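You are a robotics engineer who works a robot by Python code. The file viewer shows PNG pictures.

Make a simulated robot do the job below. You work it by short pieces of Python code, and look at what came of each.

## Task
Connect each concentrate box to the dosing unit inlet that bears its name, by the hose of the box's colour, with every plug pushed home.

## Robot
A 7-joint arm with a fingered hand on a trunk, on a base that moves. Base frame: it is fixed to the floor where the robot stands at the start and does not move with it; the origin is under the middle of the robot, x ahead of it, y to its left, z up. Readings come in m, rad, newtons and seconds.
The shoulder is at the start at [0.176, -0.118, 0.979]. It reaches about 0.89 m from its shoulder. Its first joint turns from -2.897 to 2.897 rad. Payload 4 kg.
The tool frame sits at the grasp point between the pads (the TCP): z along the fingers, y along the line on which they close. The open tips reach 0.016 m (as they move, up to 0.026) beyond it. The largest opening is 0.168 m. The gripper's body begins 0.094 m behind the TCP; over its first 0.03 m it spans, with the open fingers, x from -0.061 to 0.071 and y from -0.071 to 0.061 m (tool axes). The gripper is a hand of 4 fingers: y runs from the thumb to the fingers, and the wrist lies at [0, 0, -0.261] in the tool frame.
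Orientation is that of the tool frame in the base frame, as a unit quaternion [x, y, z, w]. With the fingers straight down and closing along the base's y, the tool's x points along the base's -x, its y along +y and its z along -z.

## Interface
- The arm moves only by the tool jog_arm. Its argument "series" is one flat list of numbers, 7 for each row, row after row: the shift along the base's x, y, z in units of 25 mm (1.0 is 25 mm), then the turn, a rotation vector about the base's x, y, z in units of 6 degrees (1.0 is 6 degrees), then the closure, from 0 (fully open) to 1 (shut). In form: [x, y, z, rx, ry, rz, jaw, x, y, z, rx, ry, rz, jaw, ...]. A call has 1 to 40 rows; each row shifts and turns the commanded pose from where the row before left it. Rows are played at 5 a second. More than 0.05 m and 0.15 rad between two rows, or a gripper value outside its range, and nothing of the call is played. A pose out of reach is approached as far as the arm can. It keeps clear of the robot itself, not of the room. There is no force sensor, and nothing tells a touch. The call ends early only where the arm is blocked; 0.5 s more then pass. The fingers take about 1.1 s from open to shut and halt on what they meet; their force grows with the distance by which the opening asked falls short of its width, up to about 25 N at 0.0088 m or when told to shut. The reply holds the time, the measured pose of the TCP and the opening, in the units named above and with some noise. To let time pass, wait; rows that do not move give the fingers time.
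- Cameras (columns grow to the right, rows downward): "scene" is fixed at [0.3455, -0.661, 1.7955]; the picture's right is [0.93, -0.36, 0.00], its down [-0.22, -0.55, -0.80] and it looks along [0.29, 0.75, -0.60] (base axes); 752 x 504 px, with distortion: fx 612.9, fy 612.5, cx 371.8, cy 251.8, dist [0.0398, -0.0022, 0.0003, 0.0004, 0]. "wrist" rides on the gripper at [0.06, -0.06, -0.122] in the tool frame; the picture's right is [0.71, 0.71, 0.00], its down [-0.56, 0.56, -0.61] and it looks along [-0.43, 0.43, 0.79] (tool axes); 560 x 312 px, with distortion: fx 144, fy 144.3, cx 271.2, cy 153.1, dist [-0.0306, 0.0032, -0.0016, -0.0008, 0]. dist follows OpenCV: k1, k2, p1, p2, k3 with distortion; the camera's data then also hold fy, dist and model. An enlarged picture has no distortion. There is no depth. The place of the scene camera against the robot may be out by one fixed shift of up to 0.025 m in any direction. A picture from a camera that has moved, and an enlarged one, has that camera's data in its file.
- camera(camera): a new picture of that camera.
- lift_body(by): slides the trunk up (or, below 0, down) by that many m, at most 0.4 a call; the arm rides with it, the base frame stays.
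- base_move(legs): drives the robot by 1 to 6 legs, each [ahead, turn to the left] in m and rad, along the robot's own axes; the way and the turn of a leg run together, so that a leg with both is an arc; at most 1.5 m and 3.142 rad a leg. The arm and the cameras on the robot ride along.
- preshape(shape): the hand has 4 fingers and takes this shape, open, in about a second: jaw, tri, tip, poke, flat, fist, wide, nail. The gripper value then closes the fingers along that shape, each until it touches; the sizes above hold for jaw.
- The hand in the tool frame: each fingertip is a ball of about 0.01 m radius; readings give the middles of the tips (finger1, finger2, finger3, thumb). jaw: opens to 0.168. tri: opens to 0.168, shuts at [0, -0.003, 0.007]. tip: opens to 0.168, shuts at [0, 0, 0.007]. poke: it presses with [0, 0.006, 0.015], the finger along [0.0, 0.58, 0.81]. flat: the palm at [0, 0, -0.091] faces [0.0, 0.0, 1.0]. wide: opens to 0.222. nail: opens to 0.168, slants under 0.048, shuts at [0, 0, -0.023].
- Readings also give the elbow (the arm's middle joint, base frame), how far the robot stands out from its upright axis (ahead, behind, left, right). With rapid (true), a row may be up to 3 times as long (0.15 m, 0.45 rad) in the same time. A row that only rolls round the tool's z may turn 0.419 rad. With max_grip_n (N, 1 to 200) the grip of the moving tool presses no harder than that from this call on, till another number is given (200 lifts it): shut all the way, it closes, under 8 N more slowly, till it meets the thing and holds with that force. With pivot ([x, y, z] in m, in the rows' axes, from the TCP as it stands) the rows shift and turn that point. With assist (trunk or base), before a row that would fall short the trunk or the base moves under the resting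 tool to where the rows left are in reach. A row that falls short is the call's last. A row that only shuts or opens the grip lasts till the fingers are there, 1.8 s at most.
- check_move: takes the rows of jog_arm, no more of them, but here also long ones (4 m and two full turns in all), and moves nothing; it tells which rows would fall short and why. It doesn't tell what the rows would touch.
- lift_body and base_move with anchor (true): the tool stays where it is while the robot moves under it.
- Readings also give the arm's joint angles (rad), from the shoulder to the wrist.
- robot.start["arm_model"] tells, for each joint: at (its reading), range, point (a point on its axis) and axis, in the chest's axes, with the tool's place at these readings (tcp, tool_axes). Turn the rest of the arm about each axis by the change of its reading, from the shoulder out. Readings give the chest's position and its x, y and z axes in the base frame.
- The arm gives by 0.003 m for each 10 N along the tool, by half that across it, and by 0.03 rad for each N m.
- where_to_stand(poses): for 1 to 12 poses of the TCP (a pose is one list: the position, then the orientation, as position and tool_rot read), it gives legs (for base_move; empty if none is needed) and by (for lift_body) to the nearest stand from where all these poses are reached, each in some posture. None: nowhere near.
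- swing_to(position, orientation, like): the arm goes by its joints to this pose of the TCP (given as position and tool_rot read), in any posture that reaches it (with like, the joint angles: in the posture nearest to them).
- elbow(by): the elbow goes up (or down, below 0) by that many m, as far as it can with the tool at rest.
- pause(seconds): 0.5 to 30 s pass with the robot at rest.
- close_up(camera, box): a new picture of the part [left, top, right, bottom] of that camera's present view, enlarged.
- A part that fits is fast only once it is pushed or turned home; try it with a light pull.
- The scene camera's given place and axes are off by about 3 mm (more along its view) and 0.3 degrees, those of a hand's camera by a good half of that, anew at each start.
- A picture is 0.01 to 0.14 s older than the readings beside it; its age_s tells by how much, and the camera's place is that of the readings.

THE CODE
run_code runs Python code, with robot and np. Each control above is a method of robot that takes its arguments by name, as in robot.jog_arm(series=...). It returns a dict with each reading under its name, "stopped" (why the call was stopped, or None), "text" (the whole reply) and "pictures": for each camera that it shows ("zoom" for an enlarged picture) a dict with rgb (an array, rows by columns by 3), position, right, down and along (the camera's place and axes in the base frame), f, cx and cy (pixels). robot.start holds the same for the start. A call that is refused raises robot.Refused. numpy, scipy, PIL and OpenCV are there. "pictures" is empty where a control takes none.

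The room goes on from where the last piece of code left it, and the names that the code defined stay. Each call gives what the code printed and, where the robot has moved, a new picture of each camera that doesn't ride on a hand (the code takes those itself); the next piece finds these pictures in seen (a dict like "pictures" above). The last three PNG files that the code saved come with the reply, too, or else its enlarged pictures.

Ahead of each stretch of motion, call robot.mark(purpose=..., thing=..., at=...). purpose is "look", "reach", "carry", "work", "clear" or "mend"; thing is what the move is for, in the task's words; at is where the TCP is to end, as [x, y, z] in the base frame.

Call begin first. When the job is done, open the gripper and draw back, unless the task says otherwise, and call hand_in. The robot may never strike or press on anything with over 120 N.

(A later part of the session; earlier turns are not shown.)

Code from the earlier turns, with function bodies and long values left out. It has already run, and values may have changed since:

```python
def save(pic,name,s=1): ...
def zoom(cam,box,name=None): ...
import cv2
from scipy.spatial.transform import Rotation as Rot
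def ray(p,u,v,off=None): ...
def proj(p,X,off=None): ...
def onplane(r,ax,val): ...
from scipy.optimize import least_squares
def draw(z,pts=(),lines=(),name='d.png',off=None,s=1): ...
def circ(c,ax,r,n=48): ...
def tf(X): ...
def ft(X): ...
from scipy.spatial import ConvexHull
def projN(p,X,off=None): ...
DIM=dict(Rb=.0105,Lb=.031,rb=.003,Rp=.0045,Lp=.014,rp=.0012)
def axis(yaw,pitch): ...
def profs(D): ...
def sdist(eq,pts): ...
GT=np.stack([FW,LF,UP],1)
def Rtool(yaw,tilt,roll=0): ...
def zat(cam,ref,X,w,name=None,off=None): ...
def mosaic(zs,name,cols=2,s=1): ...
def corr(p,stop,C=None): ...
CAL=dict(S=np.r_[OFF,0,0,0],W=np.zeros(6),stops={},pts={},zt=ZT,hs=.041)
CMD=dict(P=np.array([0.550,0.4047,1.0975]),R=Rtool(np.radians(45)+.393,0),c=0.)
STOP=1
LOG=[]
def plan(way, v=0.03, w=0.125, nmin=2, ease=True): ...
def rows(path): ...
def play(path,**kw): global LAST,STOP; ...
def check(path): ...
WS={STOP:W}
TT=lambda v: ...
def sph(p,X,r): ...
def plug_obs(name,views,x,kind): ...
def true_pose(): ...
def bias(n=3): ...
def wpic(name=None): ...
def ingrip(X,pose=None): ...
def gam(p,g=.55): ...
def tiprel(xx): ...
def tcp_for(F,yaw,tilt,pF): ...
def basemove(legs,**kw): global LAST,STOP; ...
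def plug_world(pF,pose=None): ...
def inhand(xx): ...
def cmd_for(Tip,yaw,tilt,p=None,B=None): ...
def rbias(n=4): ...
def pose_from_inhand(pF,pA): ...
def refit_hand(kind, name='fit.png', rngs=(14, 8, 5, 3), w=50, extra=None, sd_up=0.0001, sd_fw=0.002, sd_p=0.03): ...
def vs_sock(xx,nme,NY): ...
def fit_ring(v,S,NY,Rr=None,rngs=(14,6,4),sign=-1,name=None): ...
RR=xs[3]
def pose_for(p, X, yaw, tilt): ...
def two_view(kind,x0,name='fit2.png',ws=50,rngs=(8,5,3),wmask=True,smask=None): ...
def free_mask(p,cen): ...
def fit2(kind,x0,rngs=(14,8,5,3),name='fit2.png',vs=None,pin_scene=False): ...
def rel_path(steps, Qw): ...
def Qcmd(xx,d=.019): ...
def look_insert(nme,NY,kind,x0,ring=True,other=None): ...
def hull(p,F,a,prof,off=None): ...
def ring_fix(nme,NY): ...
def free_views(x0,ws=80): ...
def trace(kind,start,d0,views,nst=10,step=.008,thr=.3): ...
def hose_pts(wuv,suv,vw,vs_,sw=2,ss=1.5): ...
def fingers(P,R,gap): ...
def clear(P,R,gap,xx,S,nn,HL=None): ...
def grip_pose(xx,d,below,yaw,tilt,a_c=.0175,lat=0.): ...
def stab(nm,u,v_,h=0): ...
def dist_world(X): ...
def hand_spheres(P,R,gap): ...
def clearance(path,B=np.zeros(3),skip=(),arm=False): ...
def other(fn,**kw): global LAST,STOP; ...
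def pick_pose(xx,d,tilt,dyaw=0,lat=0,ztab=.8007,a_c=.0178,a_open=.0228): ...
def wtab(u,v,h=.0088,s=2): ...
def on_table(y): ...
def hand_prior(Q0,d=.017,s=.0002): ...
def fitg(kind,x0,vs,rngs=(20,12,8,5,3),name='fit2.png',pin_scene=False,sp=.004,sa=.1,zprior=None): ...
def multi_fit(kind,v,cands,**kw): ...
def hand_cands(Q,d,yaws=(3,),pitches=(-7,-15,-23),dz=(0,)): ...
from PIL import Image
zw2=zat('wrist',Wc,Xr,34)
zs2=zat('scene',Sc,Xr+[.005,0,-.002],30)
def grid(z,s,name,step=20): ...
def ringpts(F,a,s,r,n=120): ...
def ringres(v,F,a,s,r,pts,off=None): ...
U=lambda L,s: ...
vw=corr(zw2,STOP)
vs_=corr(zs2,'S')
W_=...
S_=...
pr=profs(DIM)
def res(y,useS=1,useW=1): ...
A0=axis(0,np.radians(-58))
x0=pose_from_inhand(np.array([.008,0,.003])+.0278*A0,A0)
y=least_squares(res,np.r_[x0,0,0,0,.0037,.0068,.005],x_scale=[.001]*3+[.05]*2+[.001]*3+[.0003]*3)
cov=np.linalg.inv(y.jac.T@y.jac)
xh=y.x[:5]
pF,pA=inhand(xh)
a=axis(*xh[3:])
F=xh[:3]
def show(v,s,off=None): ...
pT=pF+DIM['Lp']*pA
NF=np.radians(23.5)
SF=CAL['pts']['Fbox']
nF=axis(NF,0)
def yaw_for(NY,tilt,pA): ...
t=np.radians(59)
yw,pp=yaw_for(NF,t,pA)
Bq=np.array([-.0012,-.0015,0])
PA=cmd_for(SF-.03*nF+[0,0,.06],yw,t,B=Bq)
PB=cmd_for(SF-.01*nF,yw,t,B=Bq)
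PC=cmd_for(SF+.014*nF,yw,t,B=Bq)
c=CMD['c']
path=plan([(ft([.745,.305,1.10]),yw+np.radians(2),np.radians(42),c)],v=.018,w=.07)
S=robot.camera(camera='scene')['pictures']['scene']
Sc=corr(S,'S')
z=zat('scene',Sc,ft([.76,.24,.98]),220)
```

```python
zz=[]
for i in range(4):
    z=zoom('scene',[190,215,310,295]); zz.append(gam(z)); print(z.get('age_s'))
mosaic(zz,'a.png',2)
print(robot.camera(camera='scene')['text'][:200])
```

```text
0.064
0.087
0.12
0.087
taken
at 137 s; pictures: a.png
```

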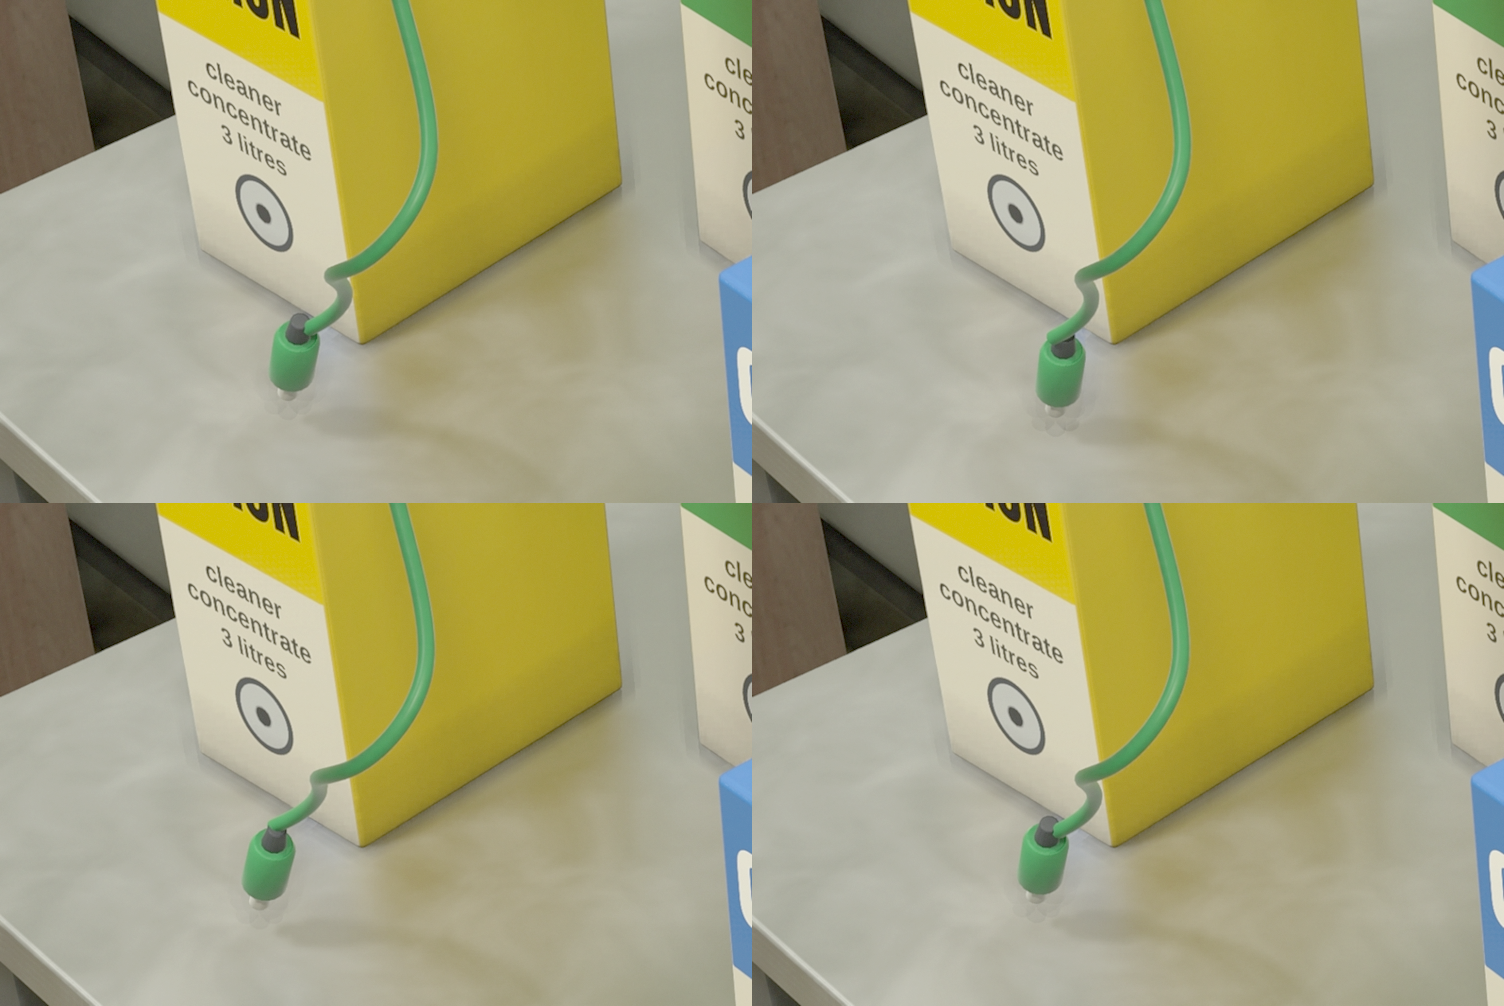

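```python
zc=corr(z,'S')
for h in (.803,.815,.83):
    o,d=ray(zc,286,398); X=o+d*(h-o[2])/d[2]; print(h,tf(X))
print(tf(CMD['P']))
W=wpic(); Wc=corr(W,STOP); Sc=corr(robot.camera(camera='scene')['pictures']['scene'],'S')
z2=zat('scene',Sc,true_pose()[0]+[.01,0,0],60); z3=zat('wrist',Wc,pose_from_inhand(pF-.0278*pA,pA)[:3],34)
def overlay(v,x,s,off=None):
    a=axis(*x[3:5]); F=x[:3]
    im=np.ascontiguousarray(cv2.resize(gam(v)['rgb'],None,fx=s,fy=s,interpolation=cv2.INTER_CUBIC))
    Ls=[hull(v,F,a,q,off)[0] for q in profs(DIM)]+[projN(v,ringpts(F,a,s_,r_),off) for s_,r_ in [(-.0378,.0037),(-.0278,.0067),(-.0278,.005)]]
    for L in Ls: cv2.polylines(im,[np.round(((L+.5)*s-.5)*16).astype(np.int32)],True,(255,0,0),1,cv2.LINE_AA,4)
    return im
xh=pose_from_inhand(pF,pA)
Image.fromarray(overlay(corr(z3,STOP),xh,2)).save('a.png'); Image.fromarray(overlay(corr(z2,'S'),xh,1.5)).save('b.png')
```

```text
0.803 [0.6693 0.3679 0.803 ]
0.815 [0.6621 0.3543 0.815 ]
0.83 [0.6532 0.3372 0.83  ]
[0.745 0.305 1.1  ]
at 139 s; pictures: a.png, b.png
```

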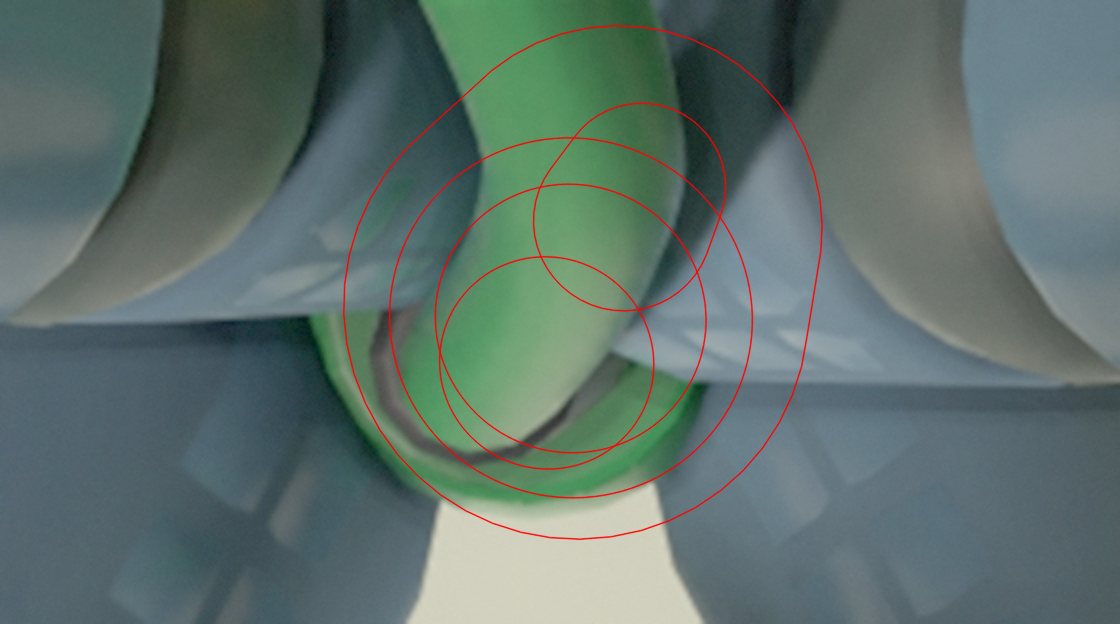

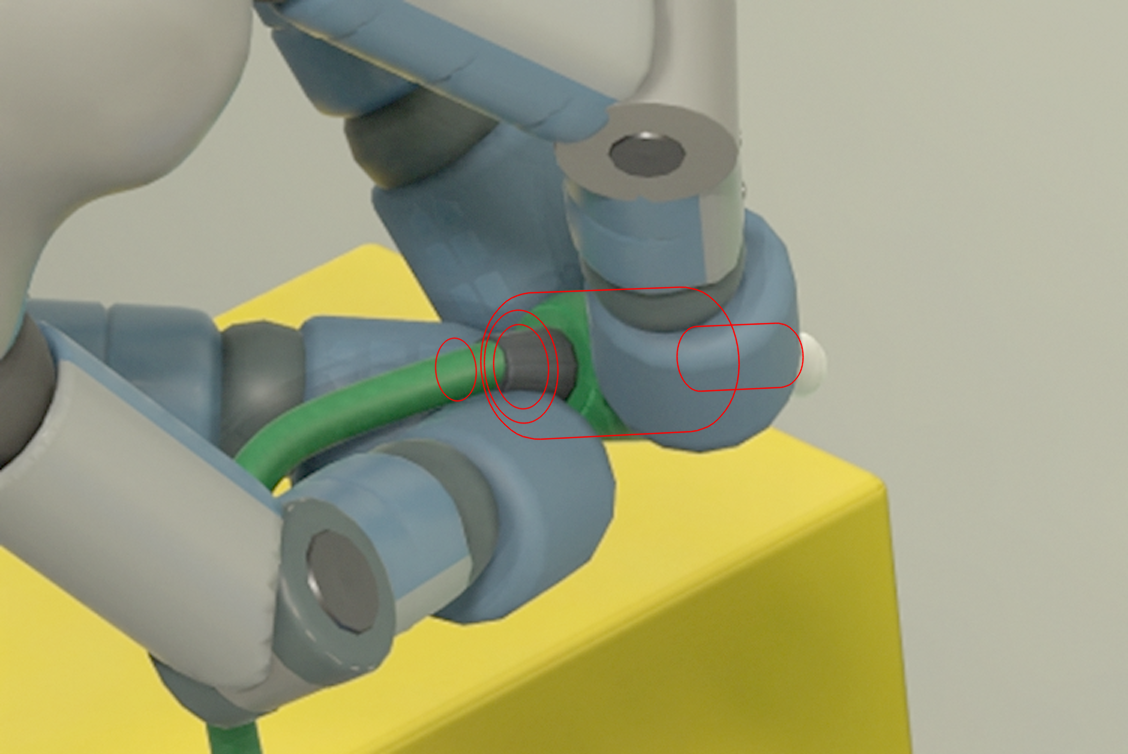

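```python
t=np.radians(60); yw=NF-np.radians(4)
PA=cmd_for(SF-.035*nF+[0,0,.055],yw,t,B=Bq); print(tf(PA))
path=plan([(ft([.785,.20,1.10]),yw,np.radians(44),c),(ft([.785,.185,1.04]),yw,np.radians(48),c),(ft([.77,.22,.96]),yw,np.radians(55),c),(PA,yw,t,c)],v=.022,w=.08)
clearance(path,Bq,arm=True); print(len(path))
r=robot.check_move(series=rows(path)); print(r['text'][:60])
if 'every row' in r['text']:
    r=play(path,max_grip_n=25)
    W=wpic('a.png'); Wc=corr(W,STOP)
    z3=zat('wrist',Wc,pose_from_inhand(pF-.0278*pA,pA)[:3],34); zr=zat('wrist',Wc,SF,70); zl=zat('wrist',Wc,SF+[0,0,.04],200)
    z2=zat('scene',Sc,true_pose()[0]+[.01,0,0],60); z4=zat('scene',Sc,ft([.74,.24,.86]),200)
    xh=pose_from_inhand(pF,pA)
    Image.fromarray(overlay(corr(z3,STOP),xh,2)).save('b.png'); mosaic([overlay(corr(z2,'S'),xh,1),z4],'c.png',2)
```

```text
[0.7801 0.2886 0.898 ]
clear mm: {'blue': (39, 'mid', 8), 'green': (55, 'tip', 17), 'yellow': (34, 'mid', 17)} [-1.48  1.37  0.38  2.44  0.18 -0.72 -0.58]
18
every row is in reach
fingertips at the last pose, as now be
stop 31 t 142.9 stopped None pos [0.6125 0.5626 0.8975] err mm [-0.7  0.6 -0.5] rot err [ 0.0054 -0.0063  0.0011] gap 0.0179
  q [-1.581, 1.492, 0.422, 2.37, 0.155, -0.695, -0.614] chest [0.1619, 0.1939, 1.0585] tips [[0.0058, 0.0001, 0.0], [0.0002, 0.0183, 0.0048], [-0.0214, 0.0004, 0.0068], [0.0005, -0.0084, 0.0018]]
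at 143 s; pictures: scene, a.png, b.png, c.png
```

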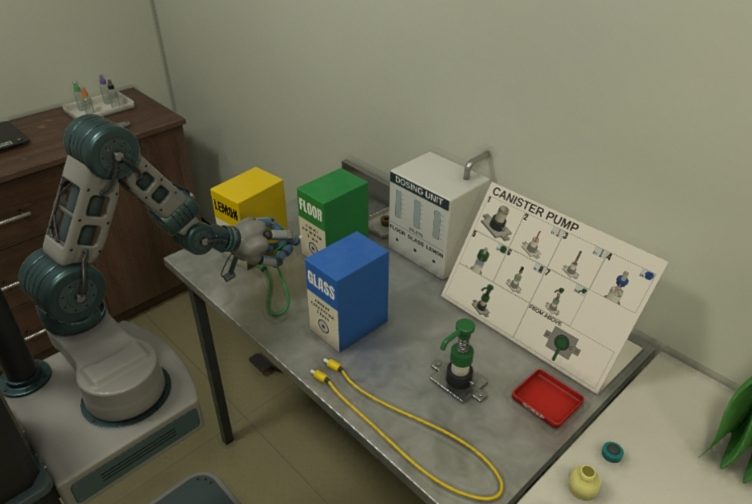

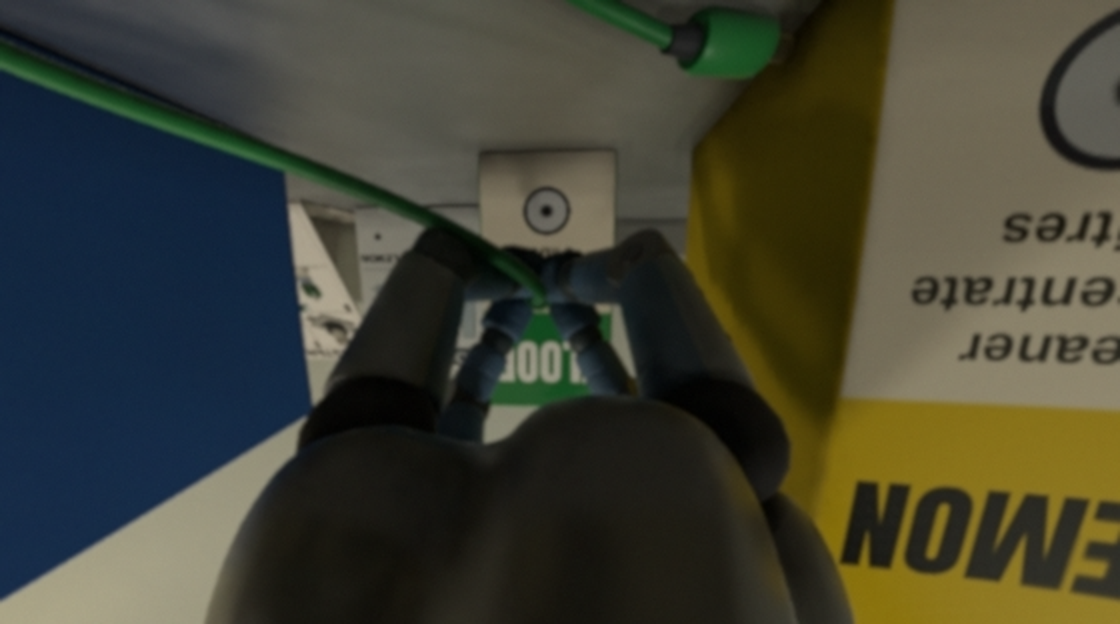

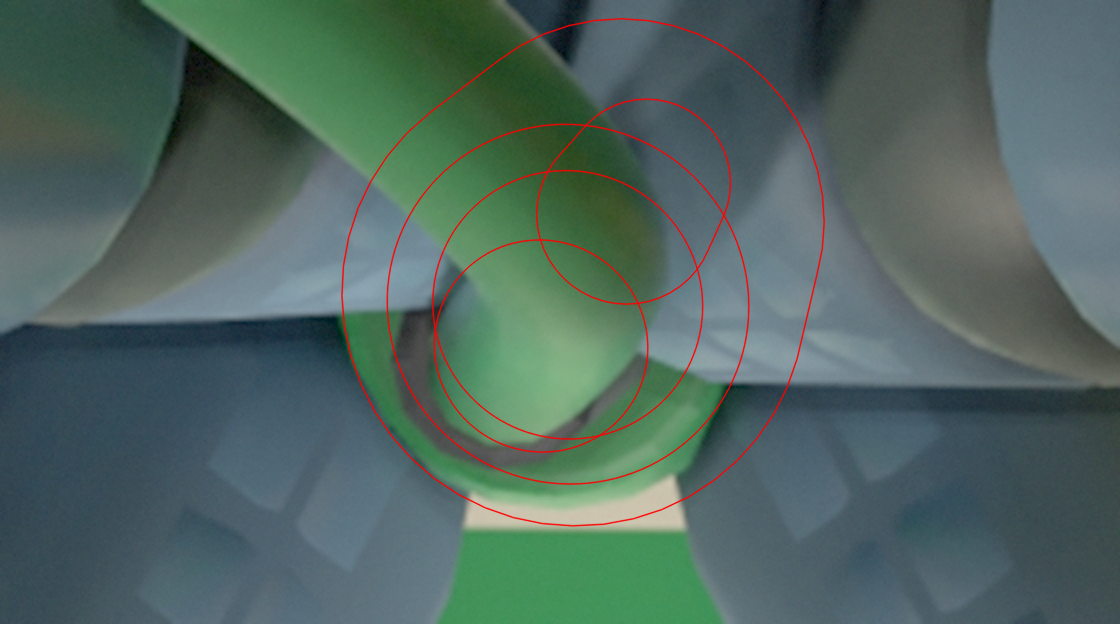

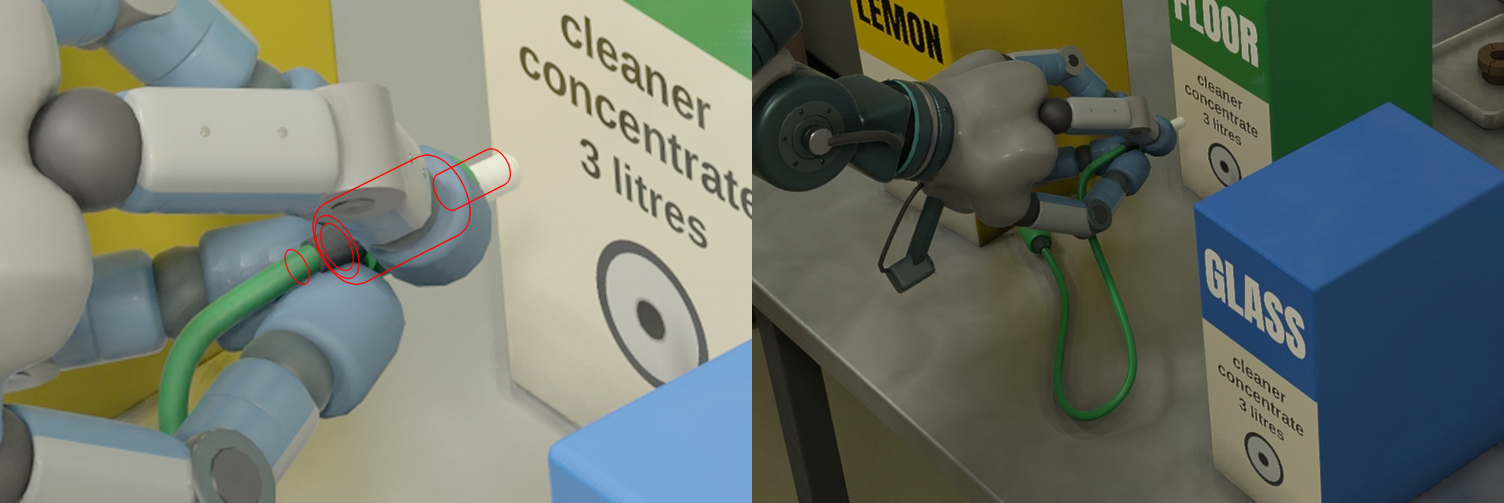

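```python
def stretch(z,s=1,lo=1,hi=99.5,g=.7):
    im=np.asarray(z['rgb'],float); a,b=np.percentile(im,[lo,hi]); im=((im-a)/(b-a)).clip(0,1)**g*255
    return np.ascontiguousarray(cv2.resize(im.astype(np.uint8),None,fx=s,fy=s,interpolation=cv2.INTER_CUBIC))
ims=[zat('wrist',Wc,pose_from_inhand(pF-.0278*pA,pA)[:3],34) for i in range(3)]
z3=dict(ims[0]); z3['rgb']=np.mean([np.asarray(i['rgb'],float) for i in ims],0)
q=dict(z3); q['rgb']=z3['rgb'][100:290,140:420]
Image.fromarray(stretch(q,4,1,93)).save('a.png')
z2=zat('scene',Sc,xh[:3]+[0,0,-.018],47)
Image.fromarray(stretch(z2,2,1,99.9,.9)).save('b.png')
print(z2['f'],z3['f'])
print(tf(onplane(ray(corr(z4,'S'),278,235),2,.8094)),tf(onplane(ray(corr(z4,'S'),293,245),2,.8094)),tf(onplane(ray(corr(z4,'S'),338,417),2,.804)))
```

```text
9645.1 2041.8
[0.7396 0.3565 0.8094] [0.7406 0.3402 0.8094] [0.6622 0.1836 0.804 ]
at 143 s; pictures: a.png, b.png
```

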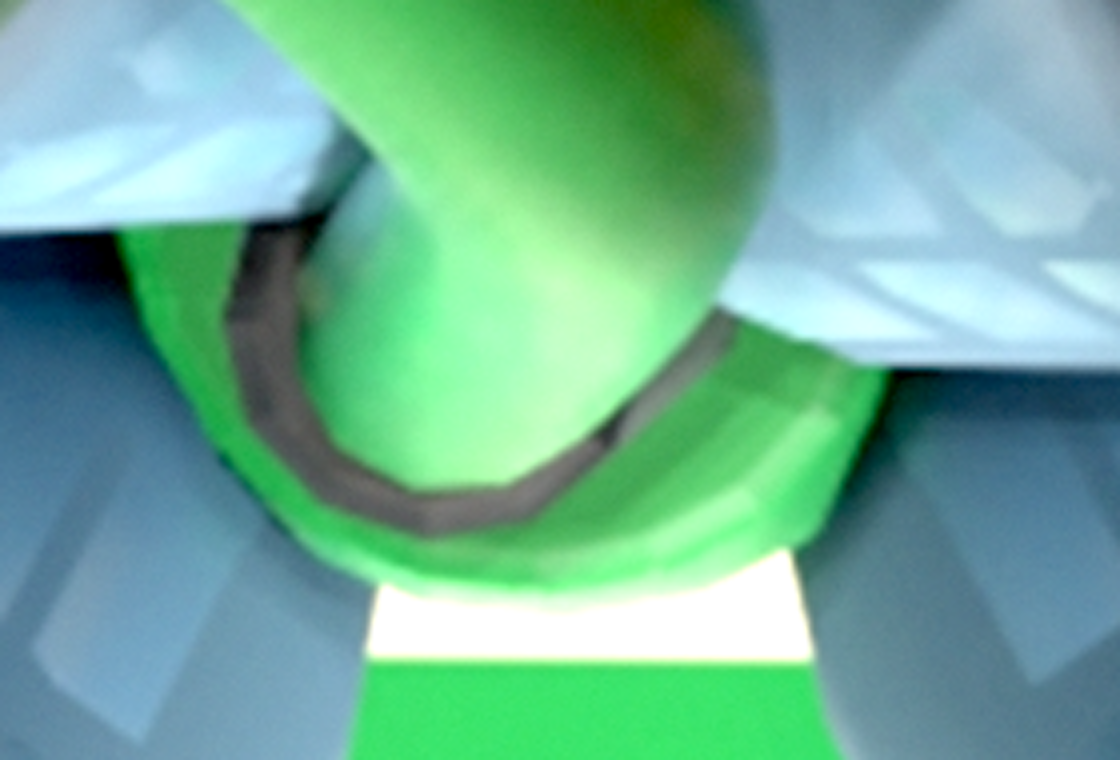

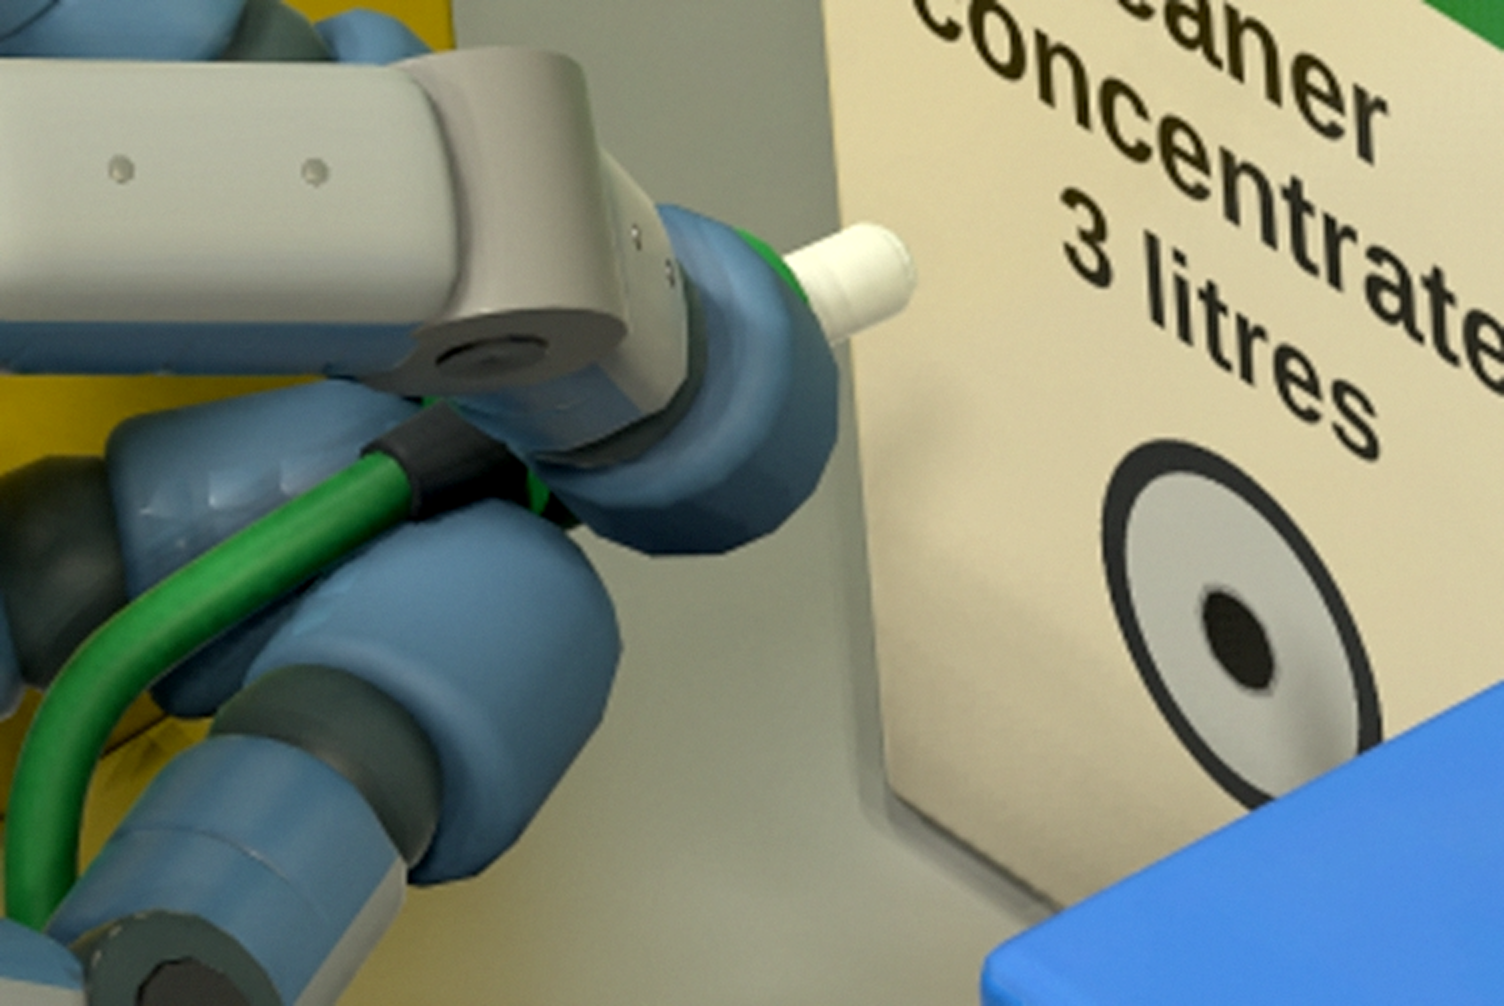

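```python
ring_fix('Fbox',NF); print(CAL['stops'][STOP])
vw=corr(z3,STOP); vs_=corr(z2,'S')
# scene offset from the ring
xr,k=fit_ring(vs_,SF,NF,Rr=RR,rngs=(12,6,4),name='r.png'); o,d=ray(vs_,*proj(vs_,xr[:3])); eS=(SF-o)-d*((SF-o)@d); print('scene off',eS*1000,proj(vs_,SF)*2+.5,proj(vs_,xr[:3])*2+.5)
Uw=lambda L:U(L,4)+[140,100]
W_=dict(rel=Uw([(248,225),(228,320),(243,425),(322,503),(425,537),(533,517),(615,443)]),flat=Uw([(830,405),(760,487)]),
 sil=Uw([(310,550),(380,585),(470,603),(560,610),(660,598),(740,575),(800,545),(822,530)]),base=Uw([(738,320),(690,375)]))
S_=dict(pin=U([(790,254),(820,240),(850,226),(868,222),(890,230),(908,250),(916,272),(912,295),(900,310),(870,325),(840,341)],2),
 sil=U([(738,228),(765,245),(790,272),(806,297),(578,524)],2),rel=U([(365,448),(392,455),(412,482),(416,515)],2),base=U([(522,465),(530,495)],2))
def fit_axial(x0,vw,vs_,W_,S_,eS,so=.0004):
    pr=profs(DIM); Lb=DIM['Lb']
    def res(y):
        F=y[:3]; a=axis(y[3],y[4]); off=eS+y[5:8]; r=[y[5:8]/so,[(y[8]-.0038)/.0001],(y[:3]-x0[:3])/.005,(y[3:5]-x0[3:5])/.15]
        for v,D,of,sg in ((vw,W_,None,1.5),(vs_,S_,off,1.2)):
            if 'rel' in D: r.append(ringres(v,F,a,-Lb-.010,y[8],D['rel'],of)/sg/(1 if of is None else 2))
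            if 'flat' in D: r.append(ringres(v,F,a,-Lb,.0067,D['flat'],of)/sg/2)
            if 'base' in D: r.append(ringres(v,F,a,-Lb,.005,D['base'],of)/sg/2)
            if 'sil' in D: r.append(sdist(hull(v,F,a,pr[0],of)[1],D['sil'])/sg)
            if 'pin' in D: r.append(sdist(hull(v,F,a,pr[1],of)[1],D['pin'])/sg)
        return np.concatenate(r)
    y=least_squares(res,np.r_[x0,0,0,0,.0038],x_scale=[.001]*3+[.05]*2+[.001]*3+[.0003])
    print(y.fun.round(1)); print('sd',np.sqrt(np.diag(np.linalg.inv(y.jac.T@y.jac)))[:5],'off',y.x[5:9]*1000); return y.x[:5],eS+y.x[5:8]
xh,off=fit_axial(pose_from_inhand(pF,pA),vw,vs_,W_,S_,eS)
pF,pA=inhand(xh); tiprel(xh); T=vs_sock(xh,'Fbox',NF)
Image.fromarray(overlay(vw,xh,2)).save('a.png'); Image.fromarray(overlay(vs_,xh,2,off)).save('b.png')
```

```text
ring [ 0.6  0.4 -0.4] 150
[ 0.0001 -0.0002  0.0003  0.      0.      0.    ]
scene off [-0.5415 -0.14   -0.3752] [1234.7785  642.6818] [1240.3423  636.6609]
[ 0.1 -0.3 -0.7  0.5  0.4  0.1 -0.4  0.2 -0.5 -0.4 -0.4  2.   1.3  0.8
 -0.  -1.2  1.6  2.  -1.1 -1.4 -1.1 -0.8 -1.8 -1.4 -0.7  0.5  1.1  1.2
 -0.1 -2.5 -2.2 -1.8 -2.4  1.1  1.1  0.4  0.5  1.   0.4 -0.2  0.   0.3
 -0.1 -0.   0.6  0.8 -0.2 -0.5 -0.1  0.9]
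sd [0.0004 0.0002 0.0001 0.0049 0.0049] off [ 0.0423 -0.1183 -0.2791  3.8508]
in hand: F [ 0.0165 -0.0005 -0.0278] yaw 16.5 pitch -65.9
  tip along -0.0329 lat 0.0086 up -0.0078
  tip along -0.0208 lat 0.0160 up 0.0059
  tip along -0.0212 lat -0.0121 up 0.0071
  tip along -0.0332 lat -0.0011 up -0.0107
tip vs socket mm: along -31.5 left 1.7 up 51.9 | yaw 2.8 pitch -6.2
at 143 s; pictures: r.png, a.png, b.png
```

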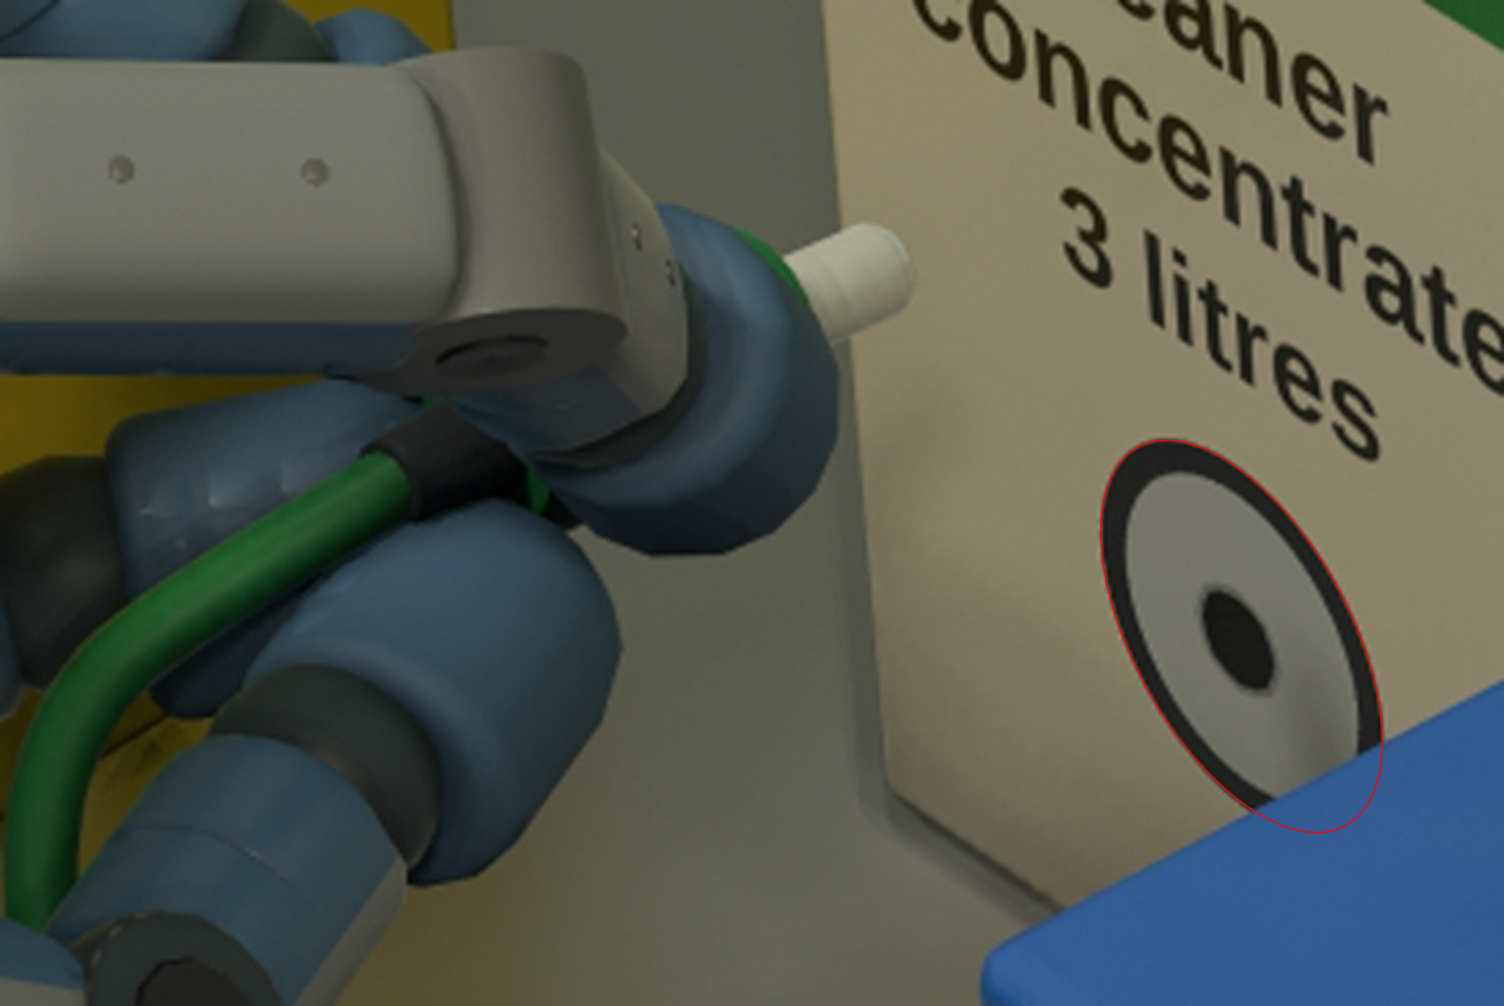

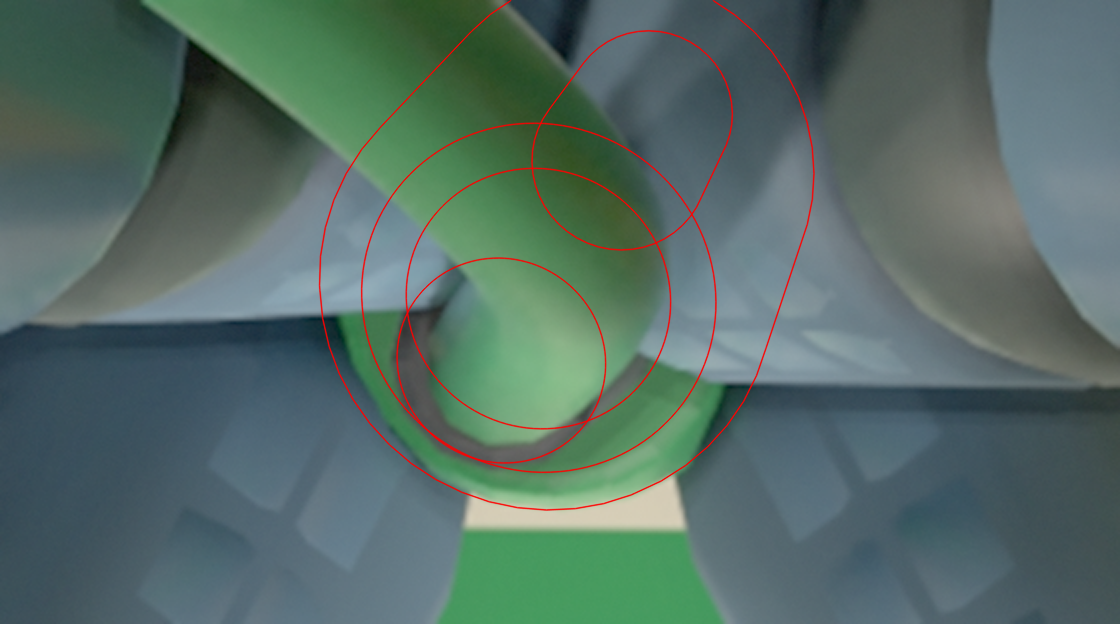

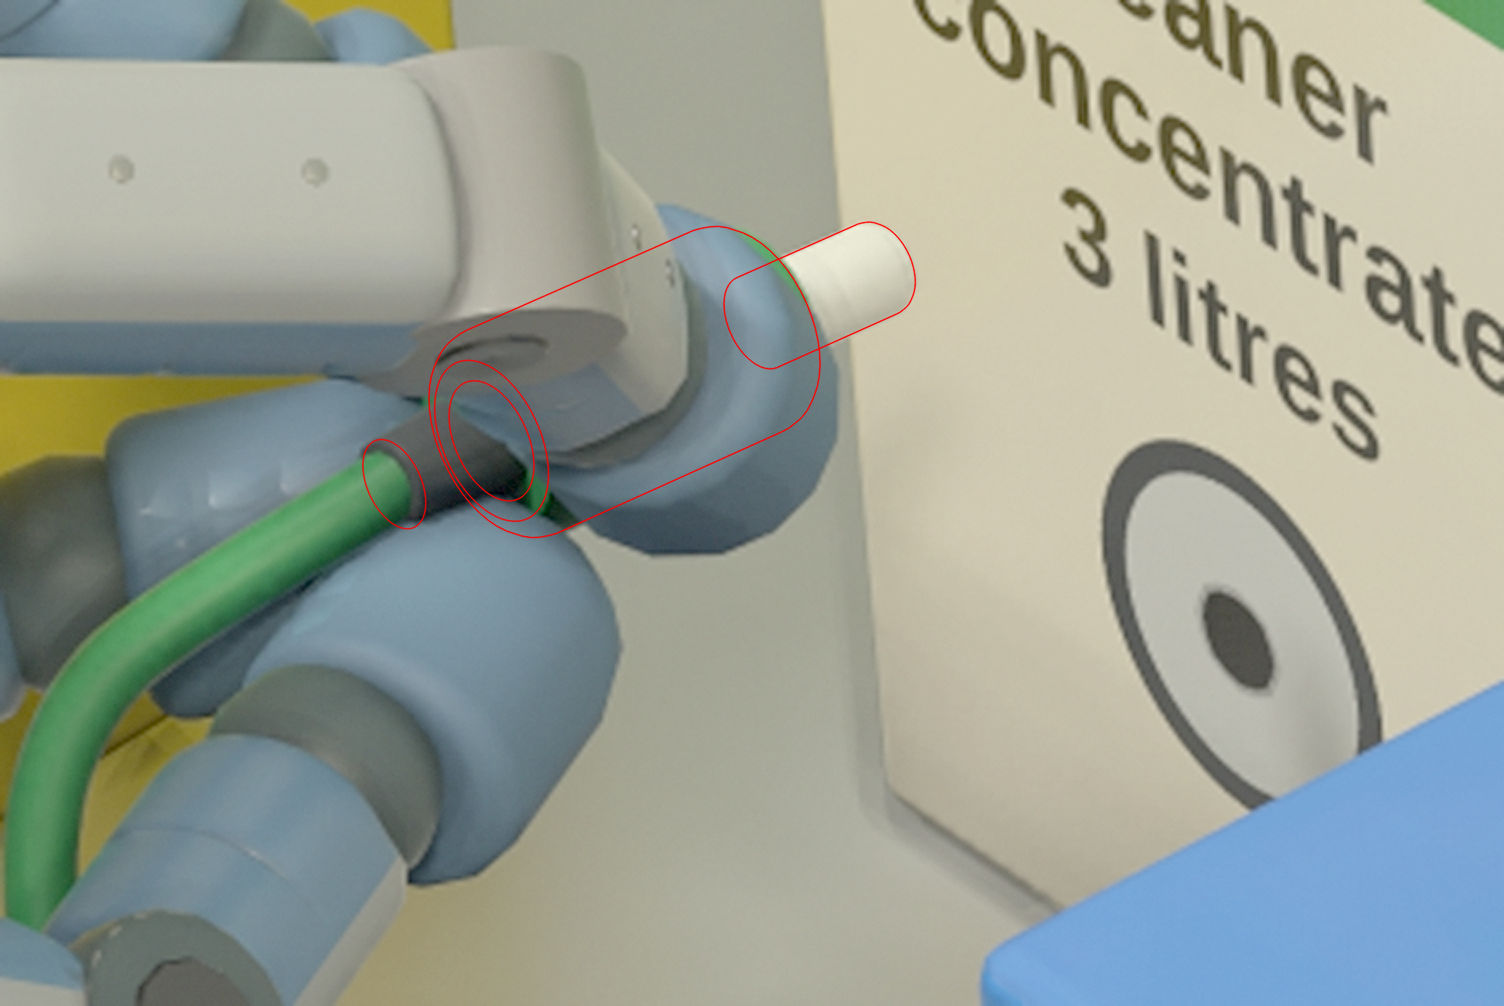

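```python
pT=pF+DIM['Lp']*pA
t=np.radians(62); yw2=yw-np.radians(2)
PB=pose_for(pT,SF-.006*nF,yw2,t); print(tf(PB))
path=plan([(CMD['P']*.35+PB*.65+.006*nF,(yw+yw2)/2,t,c),(PB,yw2,t,c)],v=.018,w=.08)
clearance(path,Bq,arm=True); print(len(path))
r=play(path,max_grip_n=25)
W=wpic(); Wc=corr(W,STOP)
def avgz(cam,ref,X,w,n=3):
    ims=[zat(cam,ref,X,w) for i in range(n)]; z=dict(ims[-1]); z['rgb']=np.mean([np.asarray(i['rgb'],float) for i in ims],0); return z
z3=avgz('wrist',Wc,pose_from_inhand(pF-.0278*pA,pA)[:3],34); z5=avgz('wrist',Wc,SF,120)
z2=avgz('scene',Sc,SF-.015*nF,47)
xh=pose_from_inhand(pF,pA); vs_sock(xh,'Fbox',NF)
Image.fromarray(overlay(corr(z3,STOP),xh,2)).save('a.png'); Image.fromarray(overlay(corr(z2,'S'),xh,2,off)).save('b.png')
draw(gam(corr(z5,STOP)),lines=[(circ(SF,nF,RR),(255,0,0))],name='c.png',s=2)
```

```text
[0.8057 0.2891 0.8445]
clear mm: {'green': (29, 'tip', 4), 'yellow': (34, 'knuckle', 4), 'table': (11, 'cam', 4)} [-1.6   1.45  0.71  2.21  0.3  -0.82 -0.45]
5
stop 32 t 144.2 stopped None pos [0.6364 0.5706 0.8456] err mm [-0.4 -1.5  1.1] rot err [ 0.0013 -0.0061 -0.0018] gap 0.0179
  q [-1.585, 1.429, 0.707, 2.218, 0.319, -0.834, -0.431] chest [0.1618, 0.1939, 1.0585] tips [[0.0058, 0.0001, 0.0], [0.0002, 0.0183, 0.0048], [-0.0214, 0.0004, 0.0068], [0.0005, -0.0084, 0.0018]]
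tip vs socket mm: along -6.6 left -2.1 up 1.3 | yaw 0.6 pitch -4.4
at 144 s; pictures: scene, a.png, b.png, c.png
```

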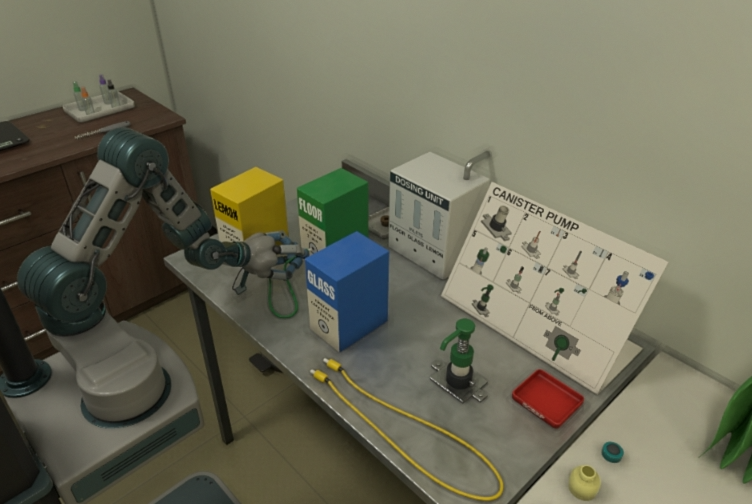

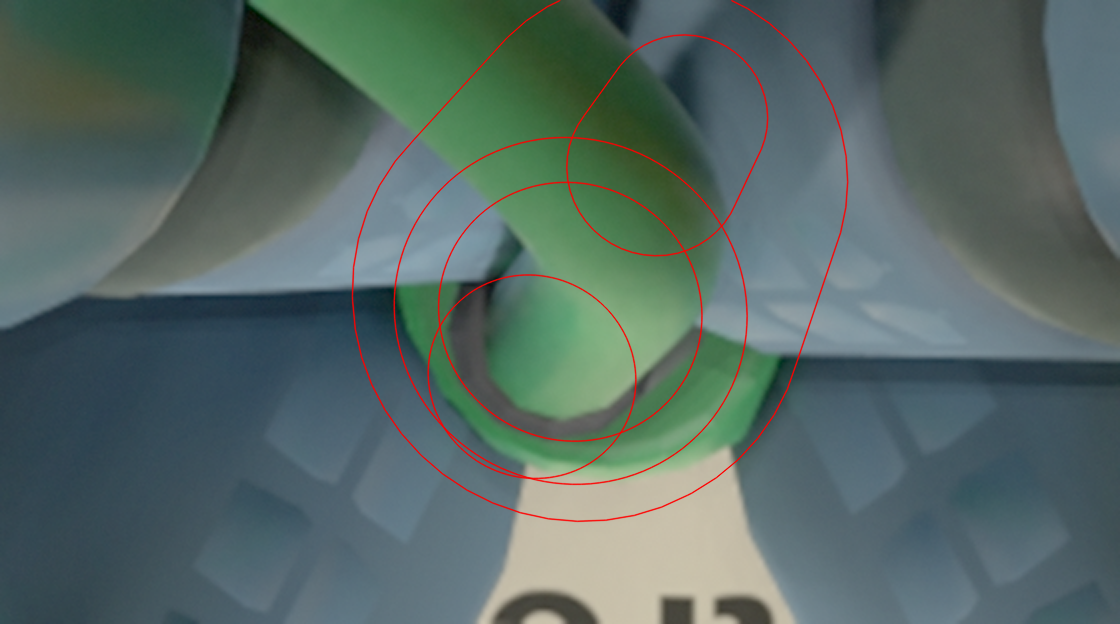

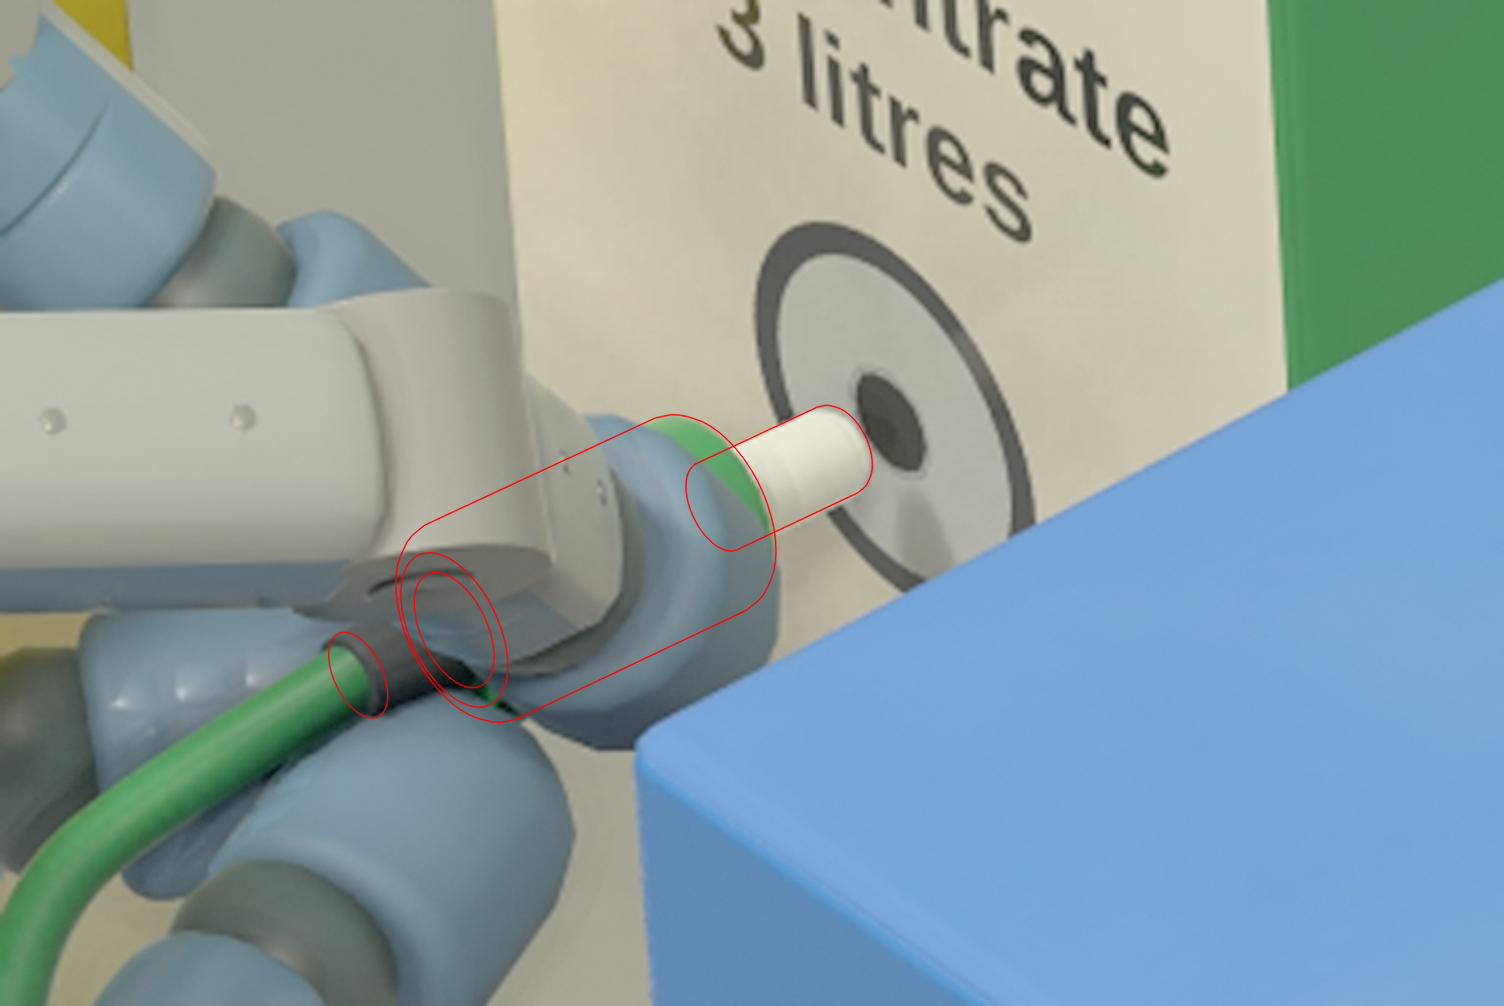

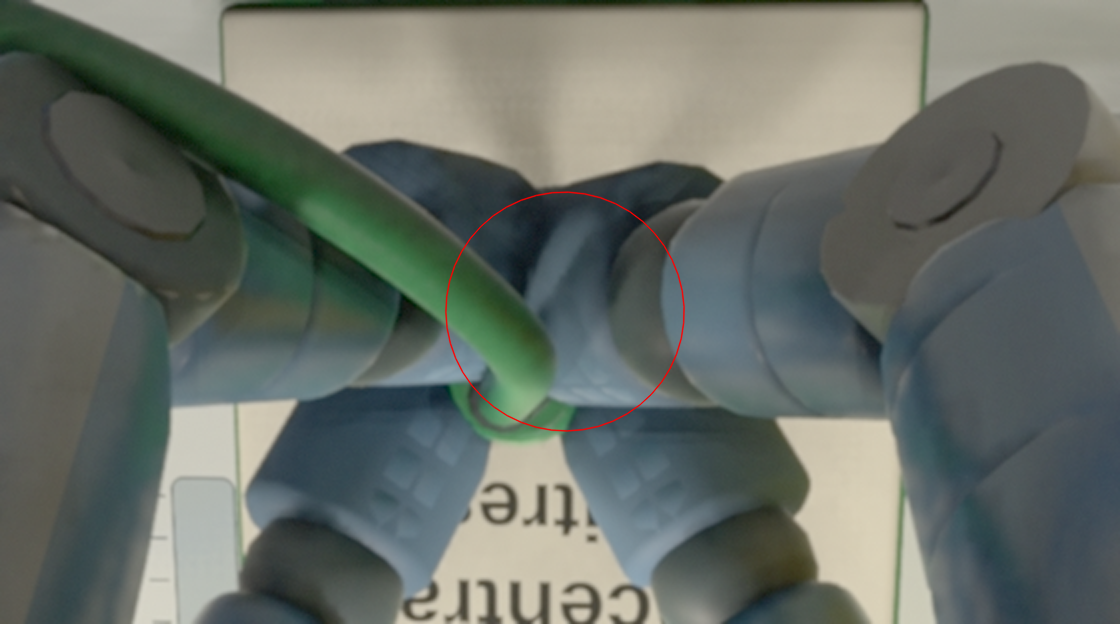

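```python
def campos(r):
    Pm=np.array(r['position']);Rm=Rot.from_quat(r['tool_rot']).as_matrix(); return Pm+Rm@np.array([.06,-.06,-.122])
for st,pics in ((31,[WS[31],zl,zr,vw]),(32,[WS[32],z3,z5])):
    r_=[l for l in LOG if l[0]==st][0][5]
    print(st,[((np.array(p['position'])-campos(r_))*1000).round(1) for p in pics])
lF=axis(NF+np.pi/2,0)
def rect(v,S,l,half=(.06,.05,.09),res_=.0002):
    xs=np.arange(-half[0],half[0],res_); zs=np.arange(half[2],-half[1],-res_)
    X=S+(-xs[None,:,None])*l+zs[:,None,None]*np.array([0,0,1.]); q=projN(v,X)
    im=np.asarray(v['rgb'],np.float32); return cv2.remap(im,q[...,0].astype(np.float32),q[...,1].astype(np.float32),cv2.INTER_CUBIC).clip(0,255)
A=rect(corr(zl,31),SF,lF); B=rect(corr(z5,32),SF,lF); C=rect(corr(z2,'S'),SF,lF)
mosaic([gam({'rgb':A}),gam({'rgb':B})],'a.png',2)
```

```text
31 [array([ 0.2, -0.6,  0. ]), array([ 0.2, -0.6,  0. ]), array([ 0.2, -0.6,  0. ]), array([ 1.1, -1.4,  0.8])]
32 [array([-0.2,  0.1, -1.8]), array([-0.2,  0.1, -1.8]), array([-0.2,  0.1, -1.8])]
at 144 s; pictures: a.png
```

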